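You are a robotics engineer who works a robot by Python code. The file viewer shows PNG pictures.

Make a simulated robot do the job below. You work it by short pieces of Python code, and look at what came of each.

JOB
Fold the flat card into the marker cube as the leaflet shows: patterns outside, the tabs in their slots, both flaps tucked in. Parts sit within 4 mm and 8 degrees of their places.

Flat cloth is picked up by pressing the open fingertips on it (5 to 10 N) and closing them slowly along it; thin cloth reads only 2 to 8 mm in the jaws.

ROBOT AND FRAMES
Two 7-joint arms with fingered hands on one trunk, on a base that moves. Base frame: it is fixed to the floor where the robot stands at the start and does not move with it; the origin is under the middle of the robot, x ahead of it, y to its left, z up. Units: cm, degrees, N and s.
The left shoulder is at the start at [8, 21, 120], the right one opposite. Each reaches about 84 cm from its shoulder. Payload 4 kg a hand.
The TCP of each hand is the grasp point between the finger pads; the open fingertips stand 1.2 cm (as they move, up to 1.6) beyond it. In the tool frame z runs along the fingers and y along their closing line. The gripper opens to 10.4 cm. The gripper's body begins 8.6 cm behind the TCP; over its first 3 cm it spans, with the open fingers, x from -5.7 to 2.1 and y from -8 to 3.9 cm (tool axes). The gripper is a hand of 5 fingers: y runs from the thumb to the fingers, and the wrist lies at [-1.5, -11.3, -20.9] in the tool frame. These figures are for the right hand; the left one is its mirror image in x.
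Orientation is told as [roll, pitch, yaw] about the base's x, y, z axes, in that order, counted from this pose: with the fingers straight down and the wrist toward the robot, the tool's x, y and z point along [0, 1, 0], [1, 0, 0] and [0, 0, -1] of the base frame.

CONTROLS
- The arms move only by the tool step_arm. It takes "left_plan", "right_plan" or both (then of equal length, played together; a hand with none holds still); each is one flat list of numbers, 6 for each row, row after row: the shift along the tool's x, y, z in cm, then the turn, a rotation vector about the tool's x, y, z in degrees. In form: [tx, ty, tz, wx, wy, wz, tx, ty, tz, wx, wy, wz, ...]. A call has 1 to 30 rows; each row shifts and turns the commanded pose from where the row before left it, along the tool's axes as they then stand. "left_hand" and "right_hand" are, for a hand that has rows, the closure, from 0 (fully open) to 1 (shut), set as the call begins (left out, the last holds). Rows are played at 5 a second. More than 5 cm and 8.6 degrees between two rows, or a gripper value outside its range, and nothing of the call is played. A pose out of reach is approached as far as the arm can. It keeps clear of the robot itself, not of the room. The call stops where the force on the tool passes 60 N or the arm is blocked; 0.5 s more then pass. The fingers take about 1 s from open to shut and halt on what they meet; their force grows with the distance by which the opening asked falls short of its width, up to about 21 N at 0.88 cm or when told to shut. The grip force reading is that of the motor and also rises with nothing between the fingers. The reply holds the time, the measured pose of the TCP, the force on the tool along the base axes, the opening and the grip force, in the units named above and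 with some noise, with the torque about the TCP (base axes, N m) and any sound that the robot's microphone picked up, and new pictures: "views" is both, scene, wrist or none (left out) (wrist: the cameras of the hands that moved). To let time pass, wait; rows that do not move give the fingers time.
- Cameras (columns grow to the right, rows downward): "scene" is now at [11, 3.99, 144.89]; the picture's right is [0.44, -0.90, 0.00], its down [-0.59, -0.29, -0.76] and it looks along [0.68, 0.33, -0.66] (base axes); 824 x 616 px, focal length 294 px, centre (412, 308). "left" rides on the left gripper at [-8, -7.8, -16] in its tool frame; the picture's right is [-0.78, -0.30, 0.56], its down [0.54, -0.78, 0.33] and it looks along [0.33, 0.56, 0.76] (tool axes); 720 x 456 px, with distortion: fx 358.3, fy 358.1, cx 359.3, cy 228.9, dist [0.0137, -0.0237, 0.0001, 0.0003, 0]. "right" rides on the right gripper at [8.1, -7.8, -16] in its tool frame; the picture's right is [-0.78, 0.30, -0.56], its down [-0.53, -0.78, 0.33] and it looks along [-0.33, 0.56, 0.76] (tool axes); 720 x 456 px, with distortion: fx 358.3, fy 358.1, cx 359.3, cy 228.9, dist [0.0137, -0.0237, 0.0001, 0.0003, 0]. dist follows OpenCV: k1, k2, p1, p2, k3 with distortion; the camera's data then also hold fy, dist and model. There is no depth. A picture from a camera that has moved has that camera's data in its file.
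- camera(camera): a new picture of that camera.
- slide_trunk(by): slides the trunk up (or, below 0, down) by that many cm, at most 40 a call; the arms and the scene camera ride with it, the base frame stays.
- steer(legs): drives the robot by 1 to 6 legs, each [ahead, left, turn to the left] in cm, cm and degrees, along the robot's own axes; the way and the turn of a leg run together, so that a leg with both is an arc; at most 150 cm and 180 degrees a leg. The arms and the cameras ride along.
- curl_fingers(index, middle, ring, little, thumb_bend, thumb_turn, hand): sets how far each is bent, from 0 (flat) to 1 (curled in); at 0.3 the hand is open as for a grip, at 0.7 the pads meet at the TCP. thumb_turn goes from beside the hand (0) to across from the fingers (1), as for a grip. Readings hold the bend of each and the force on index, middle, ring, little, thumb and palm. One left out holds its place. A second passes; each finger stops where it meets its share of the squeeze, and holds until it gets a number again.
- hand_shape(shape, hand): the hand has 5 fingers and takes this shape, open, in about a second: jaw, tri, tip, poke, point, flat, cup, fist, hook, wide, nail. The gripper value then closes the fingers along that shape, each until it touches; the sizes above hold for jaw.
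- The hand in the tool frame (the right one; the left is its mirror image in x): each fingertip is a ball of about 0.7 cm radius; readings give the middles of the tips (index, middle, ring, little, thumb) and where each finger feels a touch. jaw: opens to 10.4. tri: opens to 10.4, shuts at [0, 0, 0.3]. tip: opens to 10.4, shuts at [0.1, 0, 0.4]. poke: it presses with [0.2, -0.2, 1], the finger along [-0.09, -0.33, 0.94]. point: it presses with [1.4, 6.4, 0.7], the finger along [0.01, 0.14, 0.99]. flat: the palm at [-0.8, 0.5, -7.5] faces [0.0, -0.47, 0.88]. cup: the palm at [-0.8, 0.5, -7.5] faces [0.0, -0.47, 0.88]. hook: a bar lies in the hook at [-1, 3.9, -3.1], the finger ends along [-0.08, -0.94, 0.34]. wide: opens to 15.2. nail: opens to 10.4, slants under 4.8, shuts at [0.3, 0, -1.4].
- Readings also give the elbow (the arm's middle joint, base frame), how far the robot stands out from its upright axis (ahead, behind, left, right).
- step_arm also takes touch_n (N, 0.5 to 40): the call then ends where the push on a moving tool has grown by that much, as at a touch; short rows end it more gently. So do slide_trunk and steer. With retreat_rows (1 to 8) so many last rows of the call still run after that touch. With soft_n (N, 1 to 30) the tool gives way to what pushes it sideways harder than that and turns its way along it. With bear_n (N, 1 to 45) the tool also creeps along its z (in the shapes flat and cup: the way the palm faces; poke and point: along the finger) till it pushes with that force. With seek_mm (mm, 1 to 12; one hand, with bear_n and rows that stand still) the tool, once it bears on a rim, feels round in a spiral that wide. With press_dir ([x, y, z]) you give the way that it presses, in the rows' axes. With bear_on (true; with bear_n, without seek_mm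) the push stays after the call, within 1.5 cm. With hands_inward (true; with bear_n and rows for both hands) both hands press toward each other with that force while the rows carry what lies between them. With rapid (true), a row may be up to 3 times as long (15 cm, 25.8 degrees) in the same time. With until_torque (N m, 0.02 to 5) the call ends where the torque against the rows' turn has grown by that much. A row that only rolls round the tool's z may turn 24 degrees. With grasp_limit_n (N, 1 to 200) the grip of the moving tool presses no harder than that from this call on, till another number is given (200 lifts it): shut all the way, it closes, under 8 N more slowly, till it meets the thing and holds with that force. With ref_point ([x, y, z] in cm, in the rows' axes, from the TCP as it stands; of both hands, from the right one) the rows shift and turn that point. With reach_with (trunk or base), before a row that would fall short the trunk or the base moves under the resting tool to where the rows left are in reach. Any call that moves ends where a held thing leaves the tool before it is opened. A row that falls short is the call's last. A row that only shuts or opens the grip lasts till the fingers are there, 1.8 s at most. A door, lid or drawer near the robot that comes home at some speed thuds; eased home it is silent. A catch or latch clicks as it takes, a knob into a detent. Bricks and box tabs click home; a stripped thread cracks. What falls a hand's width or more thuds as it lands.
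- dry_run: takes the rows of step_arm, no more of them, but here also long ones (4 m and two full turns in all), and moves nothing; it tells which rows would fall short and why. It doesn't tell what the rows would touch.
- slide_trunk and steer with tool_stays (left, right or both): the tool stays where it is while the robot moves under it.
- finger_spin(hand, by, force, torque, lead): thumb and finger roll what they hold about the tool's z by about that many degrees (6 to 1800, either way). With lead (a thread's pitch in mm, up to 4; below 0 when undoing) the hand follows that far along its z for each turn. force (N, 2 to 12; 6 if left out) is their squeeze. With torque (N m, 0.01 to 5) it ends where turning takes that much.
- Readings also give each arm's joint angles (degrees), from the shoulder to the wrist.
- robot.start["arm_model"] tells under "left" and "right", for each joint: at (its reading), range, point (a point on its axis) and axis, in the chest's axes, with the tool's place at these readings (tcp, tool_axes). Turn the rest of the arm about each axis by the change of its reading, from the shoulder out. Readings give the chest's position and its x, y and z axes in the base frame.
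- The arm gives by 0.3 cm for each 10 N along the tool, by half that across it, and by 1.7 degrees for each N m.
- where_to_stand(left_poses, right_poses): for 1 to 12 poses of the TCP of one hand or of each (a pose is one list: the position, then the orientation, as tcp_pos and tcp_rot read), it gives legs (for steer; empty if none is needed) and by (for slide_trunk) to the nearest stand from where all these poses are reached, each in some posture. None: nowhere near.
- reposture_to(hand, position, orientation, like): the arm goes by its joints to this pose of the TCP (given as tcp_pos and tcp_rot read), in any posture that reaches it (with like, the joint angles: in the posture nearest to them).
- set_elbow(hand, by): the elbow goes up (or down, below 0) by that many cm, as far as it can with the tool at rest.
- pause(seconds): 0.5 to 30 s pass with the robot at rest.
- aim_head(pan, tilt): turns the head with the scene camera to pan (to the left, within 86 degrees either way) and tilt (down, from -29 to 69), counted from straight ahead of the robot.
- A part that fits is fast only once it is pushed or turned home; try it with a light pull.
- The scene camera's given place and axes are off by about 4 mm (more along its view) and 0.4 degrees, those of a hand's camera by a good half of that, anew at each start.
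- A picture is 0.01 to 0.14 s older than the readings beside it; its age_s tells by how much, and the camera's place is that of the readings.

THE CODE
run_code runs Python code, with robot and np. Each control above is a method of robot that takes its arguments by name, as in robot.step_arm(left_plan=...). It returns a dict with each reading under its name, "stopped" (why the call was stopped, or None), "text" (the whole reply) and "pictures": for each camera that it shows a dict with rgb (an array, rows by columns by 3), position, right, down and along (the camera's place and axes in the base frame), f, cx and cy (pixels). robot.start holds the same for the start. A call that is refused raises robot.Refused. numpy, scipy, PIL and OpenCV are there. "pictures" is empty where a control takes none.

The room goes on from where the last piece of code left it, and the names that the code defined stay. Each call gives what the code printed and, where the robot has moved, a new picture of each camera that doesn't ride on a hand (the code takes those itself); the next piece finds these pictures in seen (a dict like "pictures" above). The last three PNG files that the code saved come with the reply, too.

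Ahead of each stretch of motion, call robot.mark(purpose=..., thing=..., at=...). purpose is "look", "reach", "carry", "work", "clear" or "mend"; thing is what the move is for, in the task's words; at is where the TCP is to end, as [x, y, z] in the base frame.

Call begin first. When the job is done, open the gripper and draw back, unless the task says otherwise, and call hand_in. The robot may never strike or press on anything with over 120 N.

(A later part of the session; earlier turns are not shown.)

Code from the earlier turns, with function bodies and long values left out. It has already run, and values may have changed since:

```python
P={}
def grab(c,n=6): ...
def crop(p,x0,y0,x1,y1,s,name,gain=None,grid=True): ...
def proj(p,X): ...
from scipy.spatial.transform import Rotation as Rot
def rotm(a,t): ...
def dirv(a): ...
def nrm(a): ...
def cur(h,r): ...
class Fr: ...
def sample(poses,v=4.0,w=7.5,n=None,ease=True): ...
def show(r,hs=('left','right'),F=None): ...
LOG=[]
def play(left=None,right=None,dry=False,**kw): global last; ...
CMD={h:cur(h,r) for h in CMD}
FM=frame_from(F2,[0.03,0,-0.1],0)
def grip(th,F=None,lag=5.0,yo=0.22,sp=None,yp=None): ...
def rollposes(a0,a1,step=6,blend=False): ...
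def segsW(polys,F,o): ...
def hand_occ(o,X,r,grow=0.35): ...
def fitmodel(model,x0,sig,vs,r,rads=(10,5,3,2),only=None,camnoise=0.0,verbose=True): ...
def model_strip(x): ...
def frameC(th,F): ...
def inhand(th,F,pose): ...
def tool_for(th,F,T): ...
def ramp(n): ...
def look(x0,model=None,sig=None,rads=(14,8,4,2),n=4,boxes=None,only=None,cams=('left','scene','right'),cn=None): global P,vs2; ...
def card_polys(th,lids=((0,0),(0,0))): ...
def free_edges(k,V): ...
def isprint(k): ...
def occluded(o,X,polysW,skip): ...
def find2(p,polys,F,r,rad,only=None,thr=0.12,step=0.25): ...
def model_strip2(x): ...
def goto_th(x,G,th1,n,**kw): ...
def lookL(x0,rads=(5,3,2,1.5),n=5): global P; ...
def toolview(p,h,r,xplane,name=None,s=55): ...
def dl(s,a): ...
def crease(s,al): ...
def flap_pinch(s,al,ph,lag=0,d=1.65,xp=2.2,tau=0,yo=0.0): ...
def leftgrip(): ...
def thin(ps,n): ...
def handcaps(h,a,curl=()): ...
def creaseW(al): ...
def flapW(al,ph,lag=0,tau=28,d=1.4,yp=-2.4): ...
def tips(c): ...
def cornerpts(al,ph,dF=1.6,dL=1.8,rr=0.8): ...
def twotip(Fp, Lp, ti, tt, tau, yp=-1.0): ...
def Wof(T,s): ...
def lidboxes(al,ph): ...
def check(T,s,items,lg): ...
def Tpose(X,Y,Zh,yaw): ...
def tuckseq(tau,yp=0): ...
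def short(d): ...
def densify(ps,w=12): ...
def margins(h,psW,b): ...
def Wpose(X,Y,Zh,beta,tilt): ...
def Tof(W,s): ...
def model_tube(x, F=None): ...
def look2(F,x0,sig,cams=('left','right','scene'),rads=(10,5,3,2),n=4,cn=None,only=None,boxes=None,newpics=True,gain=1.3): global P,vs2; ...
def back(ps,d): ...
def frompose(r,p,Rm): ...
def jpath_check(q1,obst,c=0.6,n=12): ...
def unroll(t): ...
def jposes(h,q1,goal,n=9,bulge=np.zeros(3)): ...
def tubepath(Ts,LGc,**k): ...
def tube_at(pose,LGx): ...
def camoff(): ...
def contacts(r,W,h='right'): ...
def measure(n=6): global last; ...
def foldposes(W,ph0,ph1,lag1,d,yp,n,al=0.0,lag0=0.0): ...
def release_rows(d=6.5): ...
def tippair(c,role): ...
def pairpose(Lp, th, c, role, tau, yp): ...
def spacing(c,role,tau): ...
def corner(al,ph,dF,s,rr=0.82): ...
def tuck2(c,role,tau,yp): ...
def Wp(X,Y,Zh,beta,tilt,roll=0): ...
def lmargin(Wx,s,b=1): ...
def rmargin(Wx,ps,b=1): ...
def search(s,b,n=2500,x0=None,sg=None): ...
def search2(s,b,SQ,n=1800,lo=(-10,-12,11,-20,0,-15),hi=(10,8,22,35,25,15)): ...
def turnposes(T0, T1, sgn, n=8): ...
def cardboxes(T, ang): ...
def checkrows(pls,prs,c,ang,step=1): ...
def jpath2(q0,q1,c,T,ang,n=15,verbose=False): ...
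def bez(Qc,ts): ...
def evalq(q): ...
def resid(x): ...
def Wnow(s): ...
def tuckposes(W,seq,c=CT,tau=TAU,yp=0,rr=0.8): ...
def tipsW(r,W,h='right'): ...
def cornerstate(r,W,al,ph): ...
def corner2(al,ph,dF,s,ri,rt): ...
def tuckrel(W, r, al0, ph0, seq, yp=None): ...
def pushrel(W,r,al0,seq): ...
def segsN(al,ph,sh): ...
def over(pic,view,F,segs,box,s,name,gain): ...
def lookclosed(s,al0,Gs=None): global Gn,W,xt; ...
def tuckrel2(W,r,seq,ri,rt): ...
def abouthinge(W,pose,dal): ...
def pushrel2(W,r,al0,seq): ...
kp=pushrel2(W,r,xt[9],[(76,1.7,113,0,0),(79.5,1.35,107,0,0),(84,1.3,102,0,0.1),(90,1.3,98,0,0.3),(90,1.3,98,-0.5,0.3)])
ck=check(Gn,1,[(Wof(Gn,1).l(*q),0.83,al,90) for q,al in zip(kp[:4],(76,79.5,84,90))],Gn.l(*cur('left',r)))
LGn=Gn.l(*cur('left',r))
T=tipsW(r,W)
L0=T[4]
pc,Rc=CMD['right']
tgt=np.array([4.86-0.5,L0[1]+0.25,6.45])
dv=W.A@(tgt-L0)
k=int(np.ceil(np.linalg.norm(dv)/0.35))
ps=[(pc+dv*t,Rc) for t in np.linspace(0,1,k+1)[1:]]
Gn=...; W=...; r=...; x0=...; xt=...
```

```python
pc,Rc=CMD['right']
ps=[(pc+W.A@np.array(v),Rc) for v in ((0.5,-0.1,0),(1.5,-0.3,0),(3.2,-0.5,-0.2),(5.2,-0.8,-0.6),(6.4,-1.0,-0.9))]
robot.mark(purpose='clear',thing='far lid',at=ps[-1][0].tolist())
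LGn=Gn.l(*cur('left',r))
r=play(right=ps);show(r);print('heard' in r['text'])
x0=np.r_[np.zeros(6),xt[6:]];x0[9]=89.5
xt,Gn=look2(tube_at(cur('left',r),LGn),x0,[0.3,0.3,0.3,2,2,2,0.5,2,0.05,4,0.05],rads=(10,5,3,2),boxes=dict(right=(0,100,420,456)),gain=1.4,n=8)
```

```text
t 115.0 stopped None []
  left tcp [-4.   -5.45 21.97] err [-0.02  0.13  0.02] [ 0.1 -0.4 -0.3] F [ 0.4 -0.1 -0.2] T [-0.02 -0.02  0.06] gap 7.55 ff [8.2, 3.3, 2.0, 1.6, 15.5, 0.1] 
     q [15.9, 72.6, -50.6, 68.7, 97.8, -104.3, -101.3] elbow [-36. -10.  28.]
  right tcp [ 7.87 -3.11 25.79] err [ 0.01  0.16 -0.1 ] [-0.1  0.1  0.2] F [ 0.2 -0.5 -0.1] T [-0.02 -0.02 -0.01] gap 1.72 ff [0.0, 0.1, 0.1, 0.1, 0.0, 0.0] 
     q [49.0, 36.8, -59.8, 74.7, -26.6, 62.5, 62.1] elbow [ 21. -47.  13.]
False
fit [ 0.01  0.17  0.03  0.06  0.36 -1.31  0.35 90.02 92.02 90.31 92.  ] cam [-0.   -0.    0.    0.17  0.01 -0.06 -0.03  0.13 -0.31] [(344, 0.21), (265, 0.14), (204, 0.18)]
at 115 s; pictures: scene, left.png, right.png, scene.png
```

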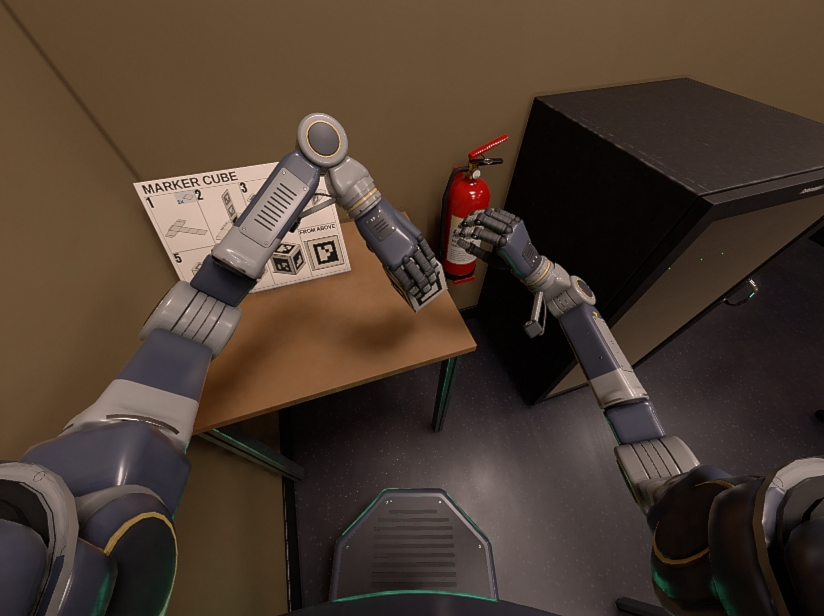

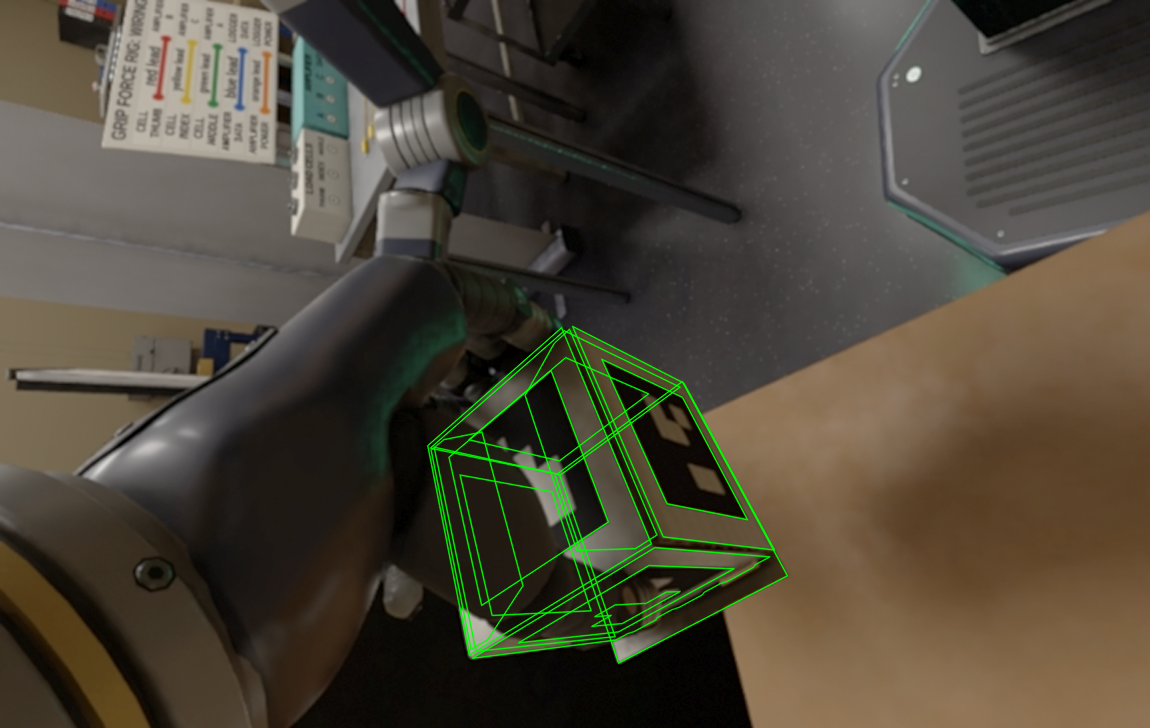

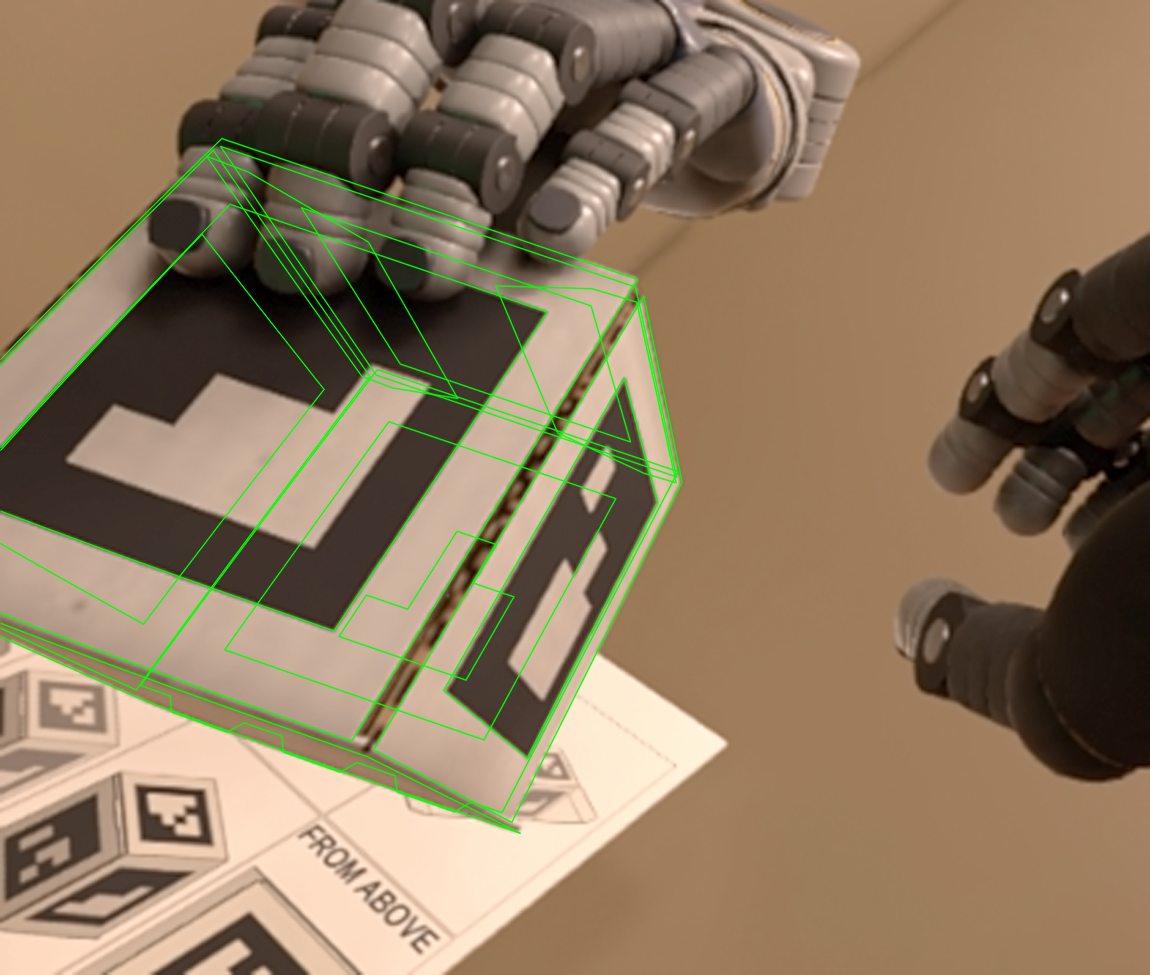

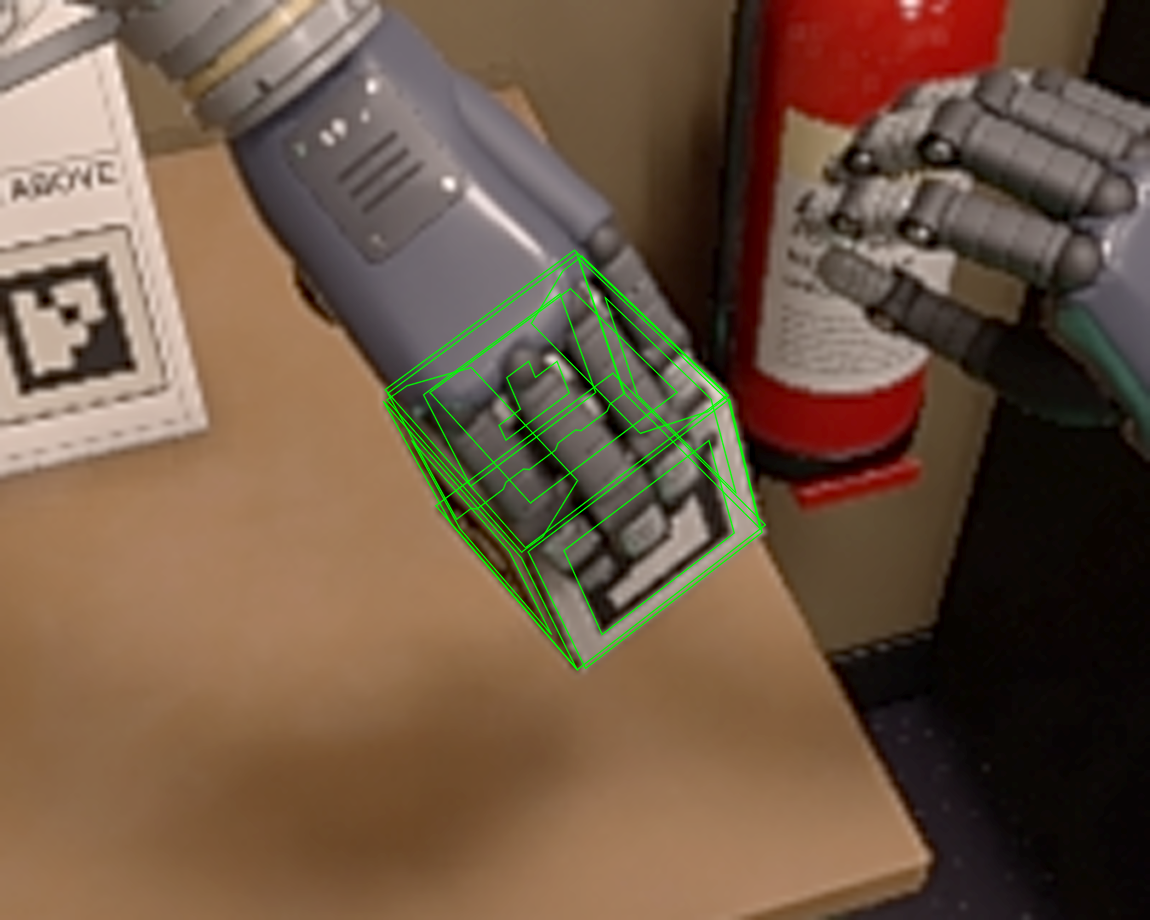

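```python
LGc=Gn.l(*CMD['left']);LGn=Gn.l(*cur('left',r))
TD=Tpose(-7,3,0.9,0)
Ts,yaw=turnposes(Gn,TD,1,n=6);print(yaw,FM.l(TD.O))
# keep height early so that the cube is level before it nears the table
Ts=[Fr(T.O+np.array([0,0,2.0*np.sin(np.pi*(i+1)/6)]),T.A) for i,T in enumerate(Ts)]
pl_=tubepath(Ts,LGc,v=2.6,w=7);n=len(pl_);print(n,margins('left',thin(pl_,8),1))
cs=np.array([[x,y,0] for x in (-4.93,4.1) for y in (-4.1,4.1)])
print([round(FM.l(cs@tube_at(q,LGc).A.T+tube_at(q,LGc).O)[:,2].min(),1) for q in pl_])
pc,Rc=CMD['right'];gr=(pc+FM.A@np.array([13,-13,-3.]),rotm(FM.A[:,2],np.radians(-12))@Rc)
pr_=sample([CMD['right'],gr],n=n);print(margins('right',thin(pr_,6),0))
ck=checkrows(pl_,pr_,0.2,((90,90),(90,90)));print(ck.min(0).round(1))
d=play(left=pl_,right=pr_,dry=True)
if ck.min()>2 and 'every row' in d['text']:
    robot.mark(purpose='carry',thing='marker cube',at=pl_[-1][0].tolist())
    r=play(left=pl_,right=pr_,right_hand=0.0);show(r)
    x0=np.r_[np.zeros(6),xt[6:]]
    xt,Gn=look2(tube_at(cur('left',r),LGn),x0,[0.3,0.3,0.3,2,2,2,0.5,2,0.05,1,0.05],cams=('left','scene'),gain=1.3)
    print(FM.l(cs@Gn.A.T+Gn.O).round(2))
```

```text
74.0393569990133 [-6.93  2.77  0.94]
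13 (31, array([88., 56., 32.]), array([  25.,   93.,  -86.,   69.,  131.,  -83., -108.]), array([ 22.,  46., -46.,  79.,  56., -80., -45.]))
[np.float64(14.7), np.float64(14.0), np.float64(13.1), np.float64(12.2), np.float64(11.3), np.float64(10.2), np.float64(9.0), np.float64(7.7), np.float64(6.4), np.float64(4.9), np.float64(3.3), np.float64(1.7), np.float64(0.9)]
(29, array([16., 16., 16.]), array([ 35.,  28., -32.,  75., -46.,  70.,  72.]), array([ 74.,  20., -44.,  82., -47.,  84.,  77.]))
[ 7.  17.7  6.3]
dry 13 every row is in reach
left fingertips at the last pose, as now bent (base frame): [[69.9, 31.3, 89.1], [71.5, 31.7, 89.3], [73.0, 32.3, 89.8], [74.3, 32.9, 91.3], [67.6, 40.1, 89.1]]
right fingertips at the last pose, as now bent (base frame): [[60.9, 5.1, 106.3], [62.1, 3.9, 106.6], [63.0, 2.7, 107.1], [63.2, 0.9, 107.8], [61.6, 3.9, 103.3]]
t 118.1 stopped None []
  left tcp [-6.76  1.15  7.51] err [0.08 0.04 0.17] [-0.1 -0.4 -0.2] F [-0.   0.2 -0.9] T [ 0.    0.01 -0.01] gap 7.54 ff [8.4, 3.2, 1.6, 1.8, 15.5, 0.0] 
     q [28.3, 52.0, -59.1, 79.0, 64.4, -73.6, -41.2] elbow [-41. -16.  19.]
  right tcp [ 20.86 -16.12  22.79] err [-0.01  0.15 -0.1 ] [0.1 0.  0.4] F [-0.2 -0.5 -0.2] T [-0.01 -0.01  0.02] gap 9.84 ff [0.0, 0.0, 0.0, 0.1, 0.1, 0.0] 
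     q [85.1, 26.4, -63.2, 81.2, -36.0, 79.3, 71.3] elbow [ 16. -57.  11.]
fit [ 0.04 -0.18 -0.11 -1.07 -0.53  0.37 -0.17 89.76 92.02 89.26 92.  ] cam [ 0.    0.    0.   -0.35 -0.13  0.03] [(363, 0.18), (347, 0.27)]
[[-11.44  -1.74   1.02]
 [-11.64   6.45   0.79]
 [ -2.41  -1.51   1.15]
 [ -2.61   6.68   0.92]]
at 118 s; pictures: scene, left.png, right.png, scene.png
```

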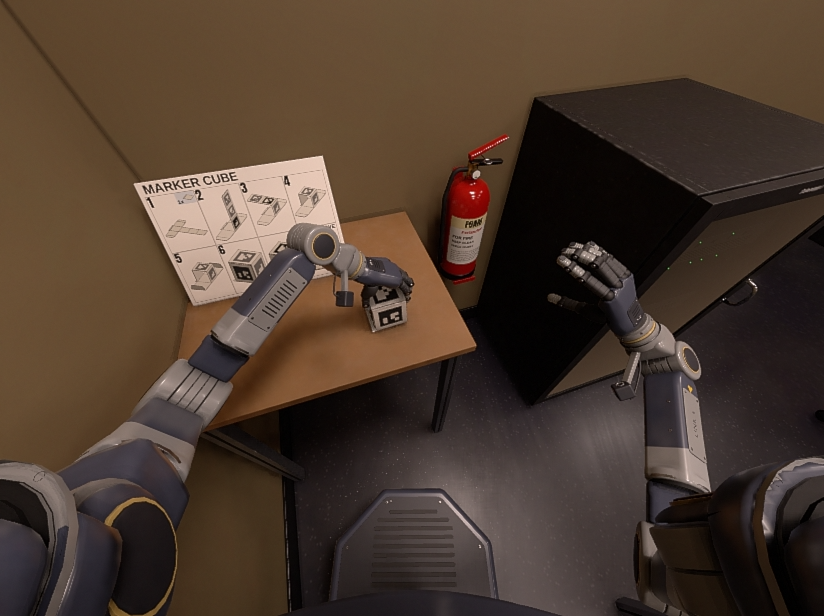

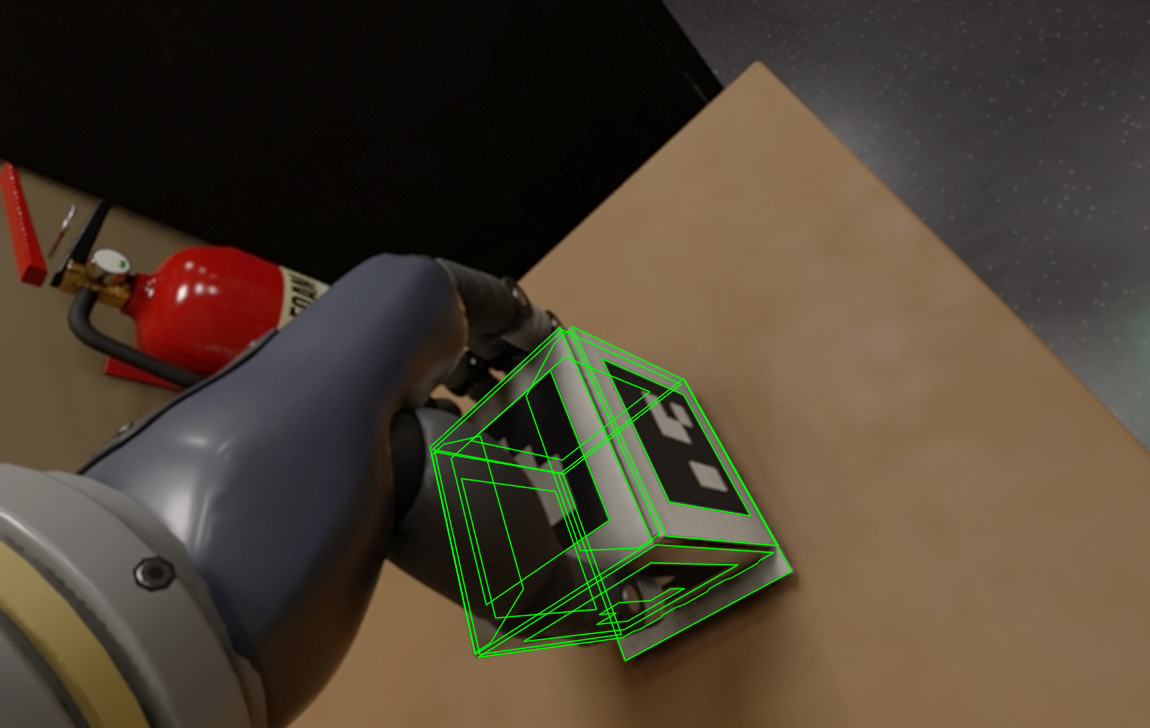

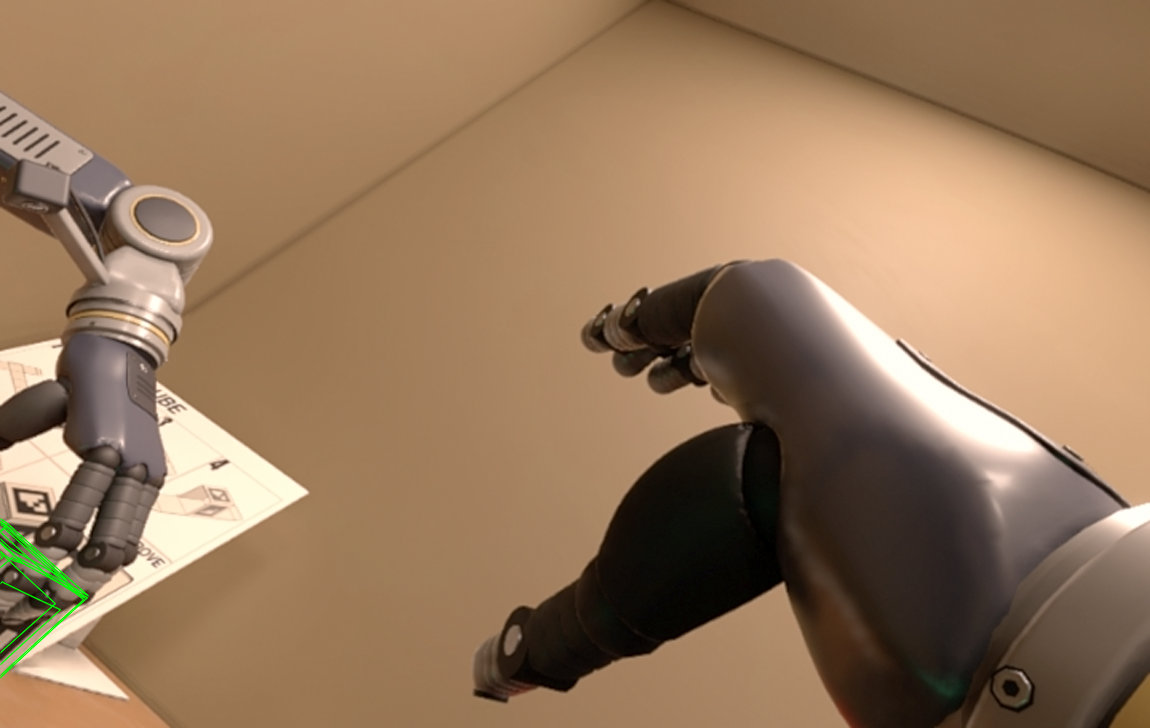

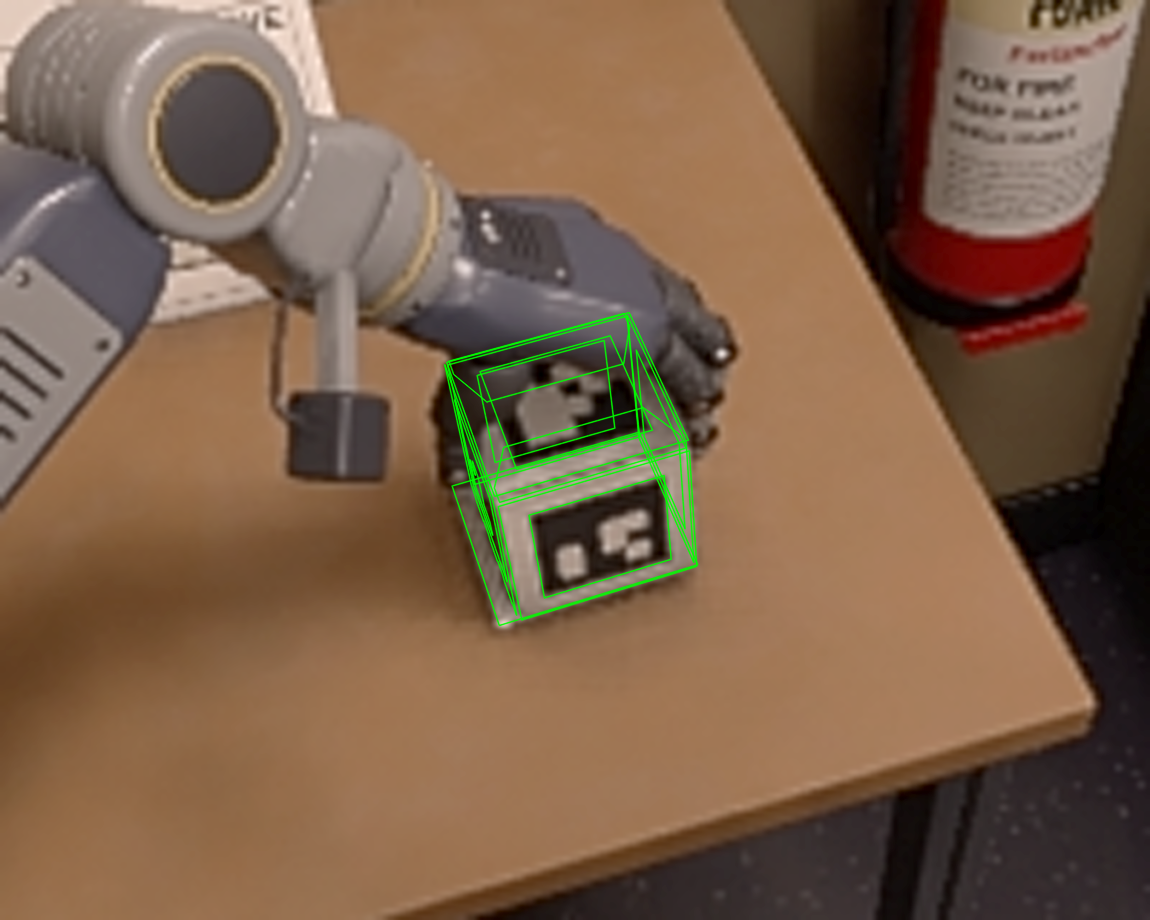

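```python
LGc=Gn.l(*CMD['left']);LGn=Gn.l(*cur('left',r))
zc=FM.A[:,2];ax=np.cross(Gn.A[:,2],zc);Alev=Rot.from_rotvec(ax).as_matrix()@Gn.A;h0=FM.l(Gn.O)[2];print(h0,np.degrees(np.linalg.norm(ax)))
ps=[Fr(Gn.O-zc*(h0-h),Alev).w(*LGc) for h in (0.55,0.25,0.05,-0.1,-0.25,-0.4)]
robot.mark(purpose='carry',thing='marker cube (set down)',at=ps[3][0].tolist())
r=play(left=ps,touch_n=3);show(r,('left',))
print(FM.l(tube_at(cur('left',r),LGn).O))
```

```text
0.9750536667008305 1.7629456567614858
t 119.7 stopped stopped in row 6 (left hand): the force on the tool changed by as much as was asked; the commanded pose now lies on the row's line, as far along as the tool got []
  left tcp [-6.56  0.92  6.4 ] err [0. 0. 0.] [0. 0. 0.] F [-0.  -0.7  0.3] T [ 0.   -0.03  0.01] gap 7.54 ff [8.2, 3.7, 1.6, 2.1, 15.6, 0.1] 
     q [28.3, 50.9, -60.2, 79.8, 61.8, -72.4, -40.8] elbow [-41. -17.  18.]
[-6.5   2.43 -0.1 ]
at 120 s; pictures: scene
```

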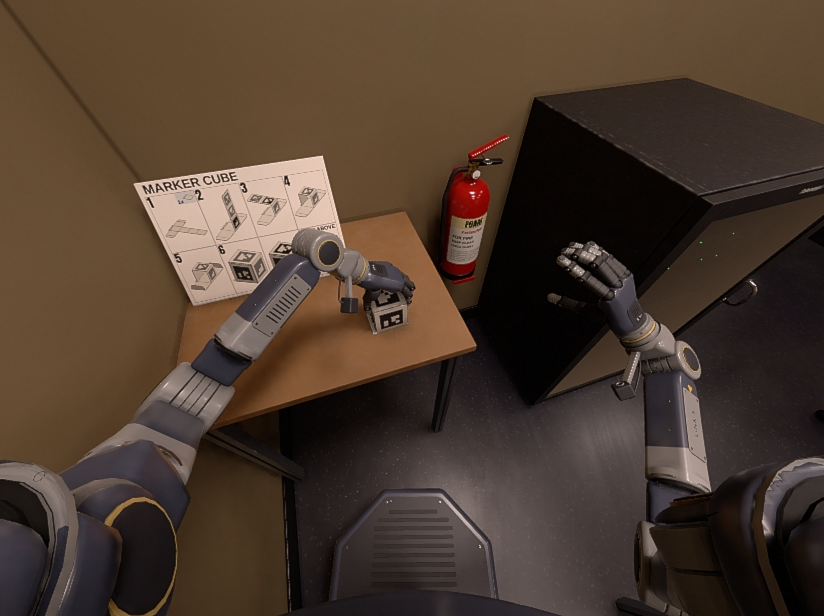

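```python
Tset=tube_at(cur('left',r),LGn);pc,Rc=CMD['left'];gl=(pc+FM.A@np.array([-5,-4,17.]),Rc)
robot.mark(purpose='clear',thing='marker cube',at=gl[0].tolist())
r=play(left=[CMD['left']]*2,left_hand=0.0);show(r,('left',));print(tipsW(r,Tset,'left'))
if max(r['left_finger forces'])<0.5 and r['left_finger_gap']>9.3:
    ps=sample([CMD['left'],(pc+zc*3,Rc),(pc+zc*6,Rc),gl],v=3.2)
    d=play(left=ps,dry=True)
    if 'every row' in d['text']:
        r=play(left=ps);show(r,('left',))
        x0=np.r_[np.zeros(6),0,90,92,90,92]
        u=proj(grab('left',1),Tset.w([0,0,4]))[0].astype(int);print(u)
        xt,Gn=look2(Tset,x0,[0.3,0.3,0.3,1,1,3,0.5,3,0.05,3,0.05],cams=('left','scene'),gain=1.3,n=8)
        print(FM.l(cs@Gn.A.T+Gn.O).round(2))
```

```text
t 125.1 stopped None []
  left tcp [-6.56  0.92  6.39] err [ 0.    0.   -0.01] [0.  0.1 0. ] F [ 0.7 -0.1 -0.6] T [-0.02  0.01  0.  ] gap 9.82 ff [0.0, 0.0, 0.1, 0.0, 0.0, 0.0] 
     q [28.3, 50.9, -60.2, 79.8, 61.7, -72.4, -40.8] elbow [-41. -17.  18.]
[[ 5.68 -2.22  6.09]
 [ 5.86 -0.53  6.2 ]
 [ 5.87  0.91  6.76]
 [ 5.77  2.25  8.95]
 [-5.97 -1.29  6.39]]
dry 8 every row is in reach
left fingertips at the last pose, as now bent (base frame): [[64.7, 33.4, 105.0], [66.4, 33.8, 105.2], [67.8, 34.3, 105.8], [69.0, 34.9, 107.9], [61.7, 44.7, 105.3]]
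t 127.2 stopped None []
  left tcp [-11.68  -2.89  23.41] err [-0.12  0.18  0.01] [0.  0.1 0.1] F [ 0.6 -0.3 -0.5] T [ 0.01 -0.03 -0.01] gap 9.82 ff [0.0, 0.0, 0.0, 0.1, 0.0, 0.0] 
     q [32.6, 66.0, -48.6, 96.2, 74.2, -94.0, -25.8] elbow [-44. -13.  25.]
[430 299]
fit [-0.04  0.2  -0.09 -0.35 -0.86 -0.14 -0.33 89.25 92.   90.53 92.  ] cam [ 0.    0.    0.   -0.23 -0.09 -0.12] [(549, 0.21), (408, 0.19)]
[[-11.31  -1.62  -0.24]
 [-11.51   6.58  -0.29]
 [ -2.29  -1.39  -0.09]
 [ -2.49   6.8   -0.15]]
at 127 s; pictures: scene, left.png, right.png, scene.png
```

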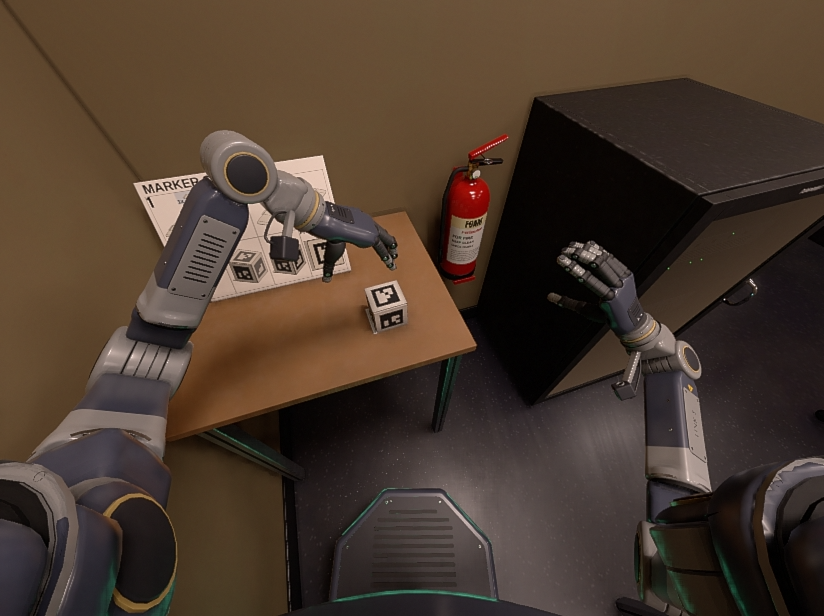

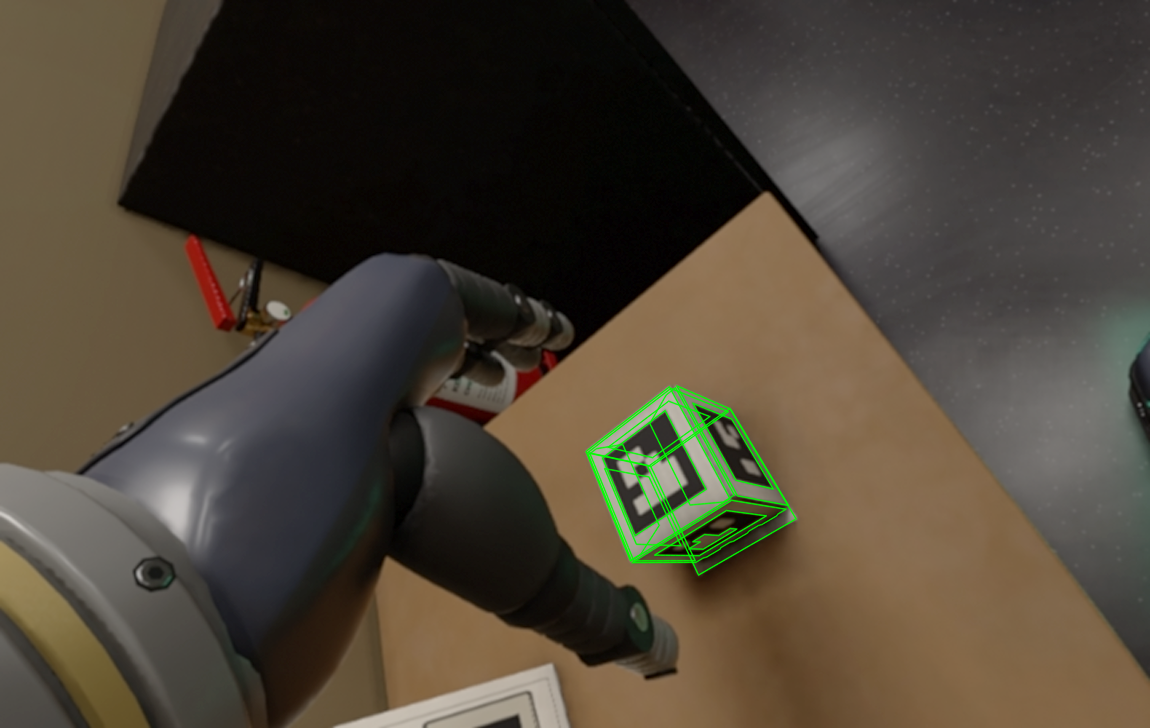

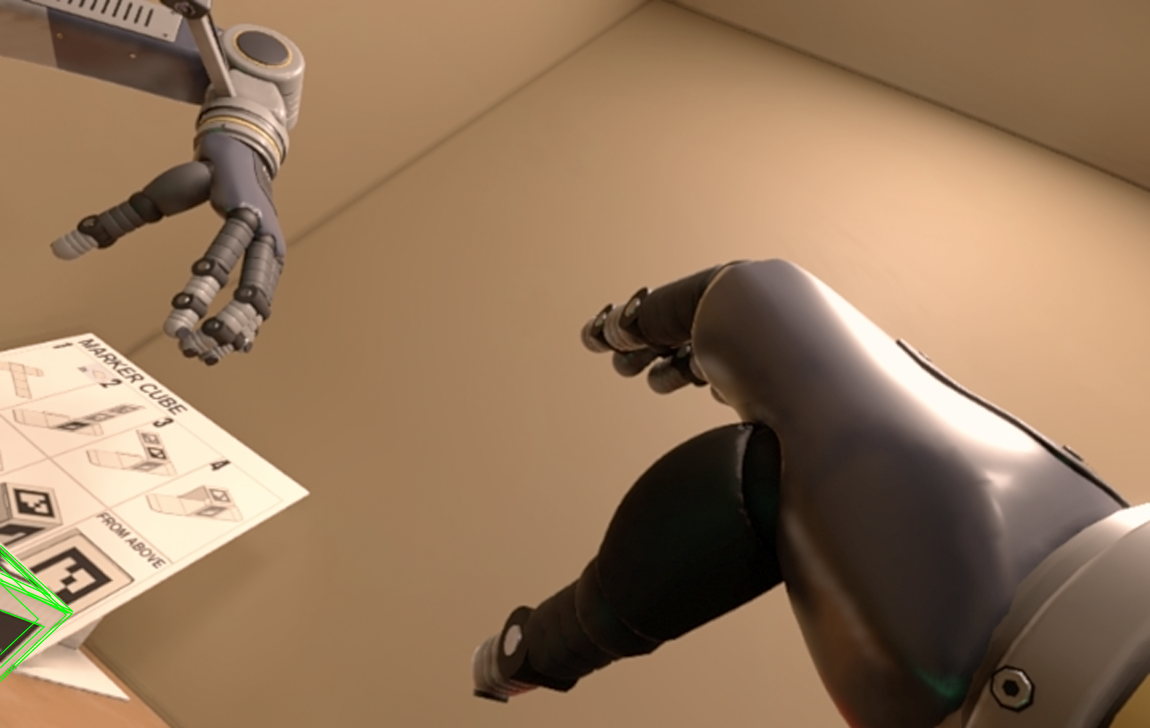

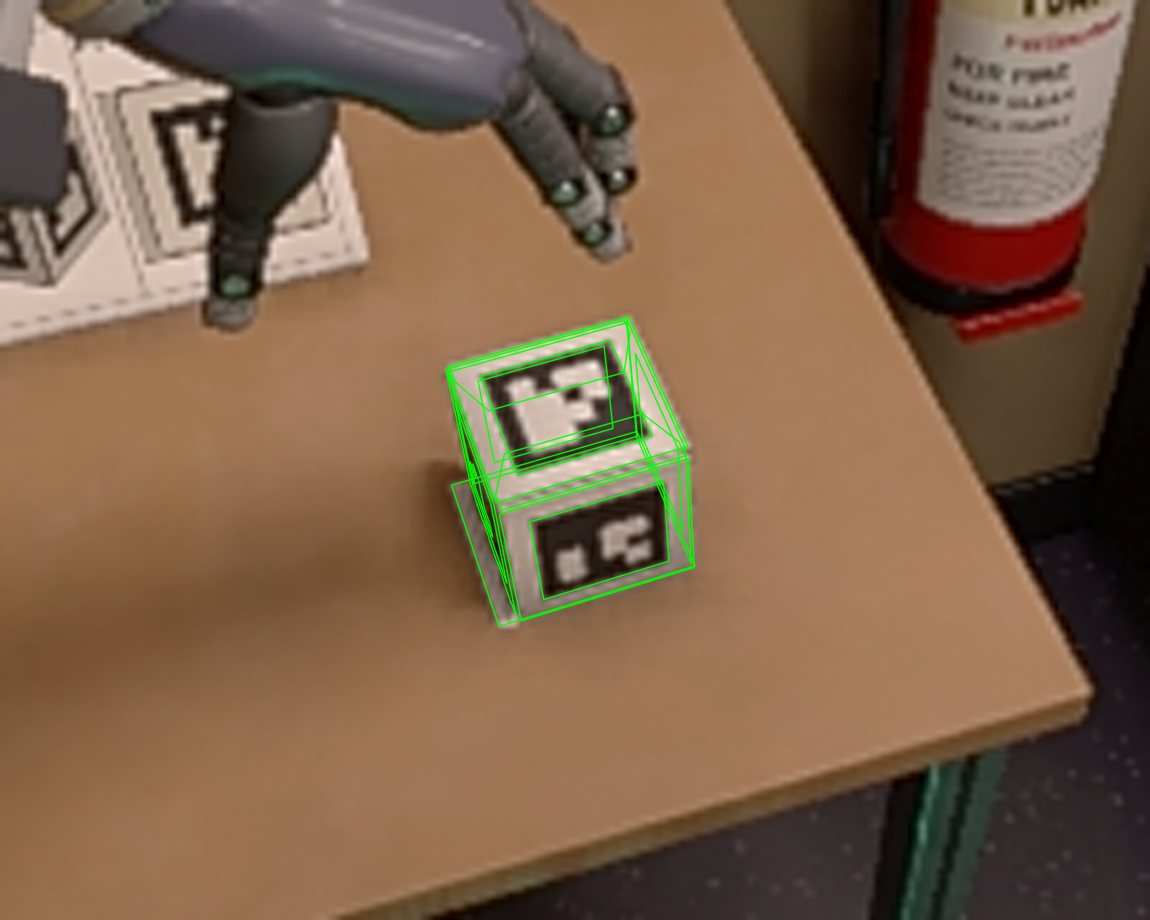

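```python
A0=grab('left',12);q=robot.pause(seconds=5);print(q['t'],'heard' in q['text']);last=q
A1=grab('left',12)
xt2,Gn2=look2(Gn,np.r_[np.zeros(6),xt[6:]],[0.3,0.3,0.3,1,1,3,0.5,3,0.05,3,0.05],cams=('left','scene'),rads=(4,3,2),n=10)
crop(A0,350,225,515,375,6,'a.png',gain=1.4,grid=False);crop(A1,350,225,515,375,6,'b.png',gain=1.4,grid=False)
crop(P['scene'],215,215,425,345,5,'c.png',gain=1.2,grid=False)
```

```text
132.2 False
fit [-0.01 -0.    0.03  0.08 -0.01  0.04 -0.37 89.22 92.01 90.51 92.  ] cam [ 0.    0.    0.   -0.17 -0.09 -0.15] [(553, 0.22), (409, 0.21)]
at 132 s; pictures: scene, a.png, b.png, c.png
```

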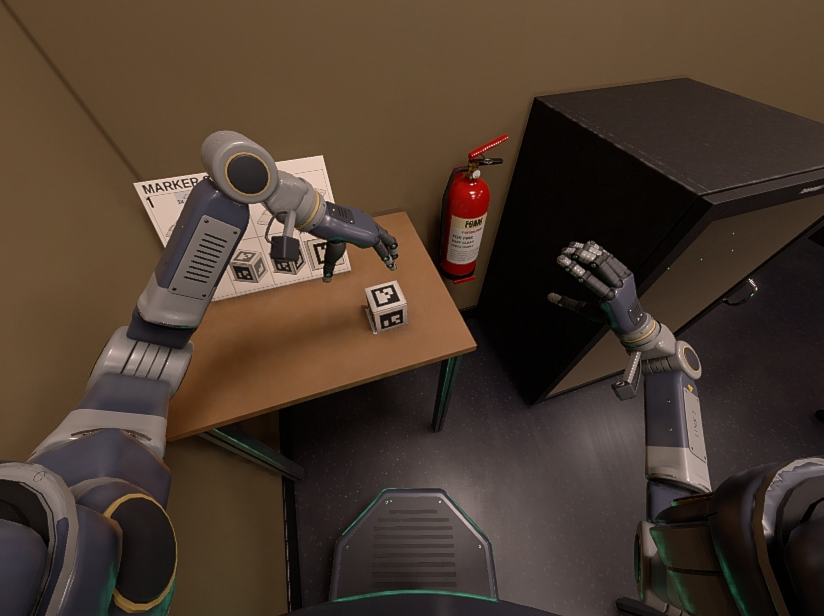

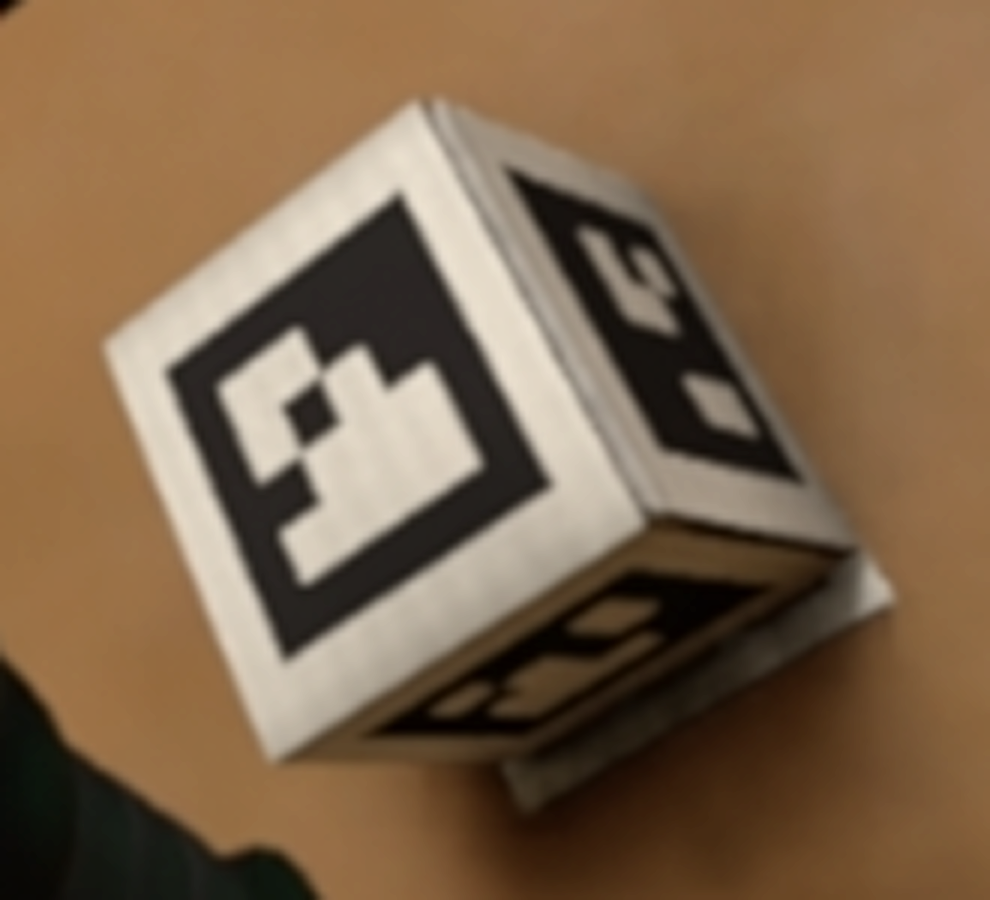

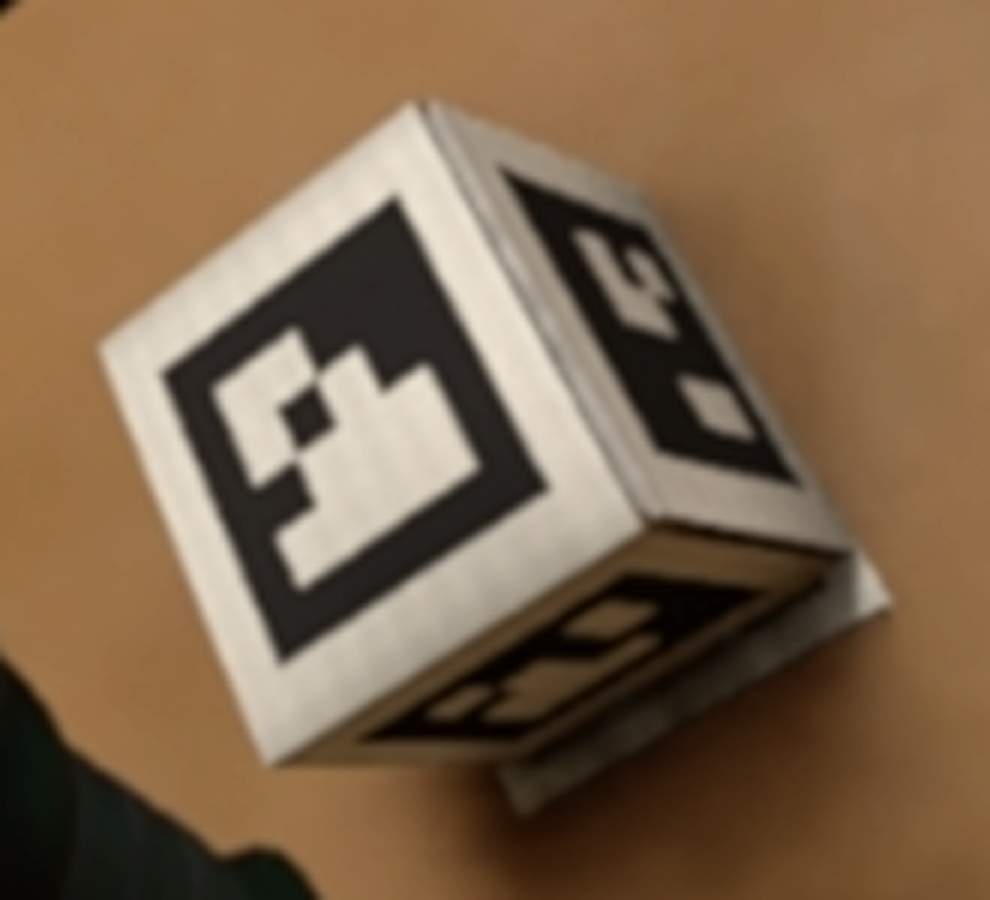

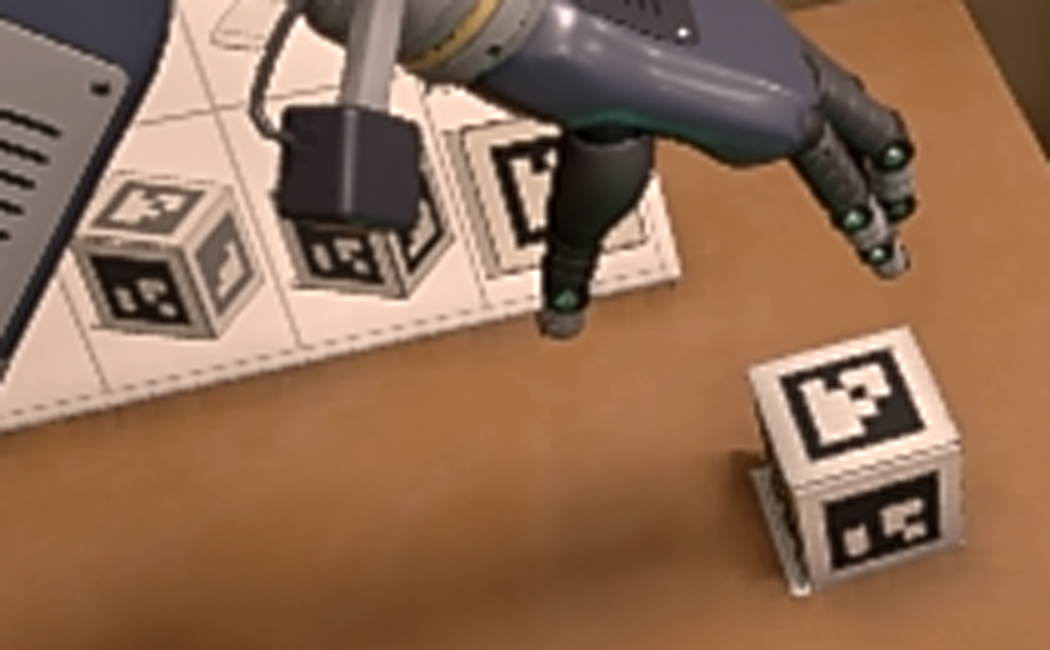

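Request:
hand_in()

```text
Handed in.
```

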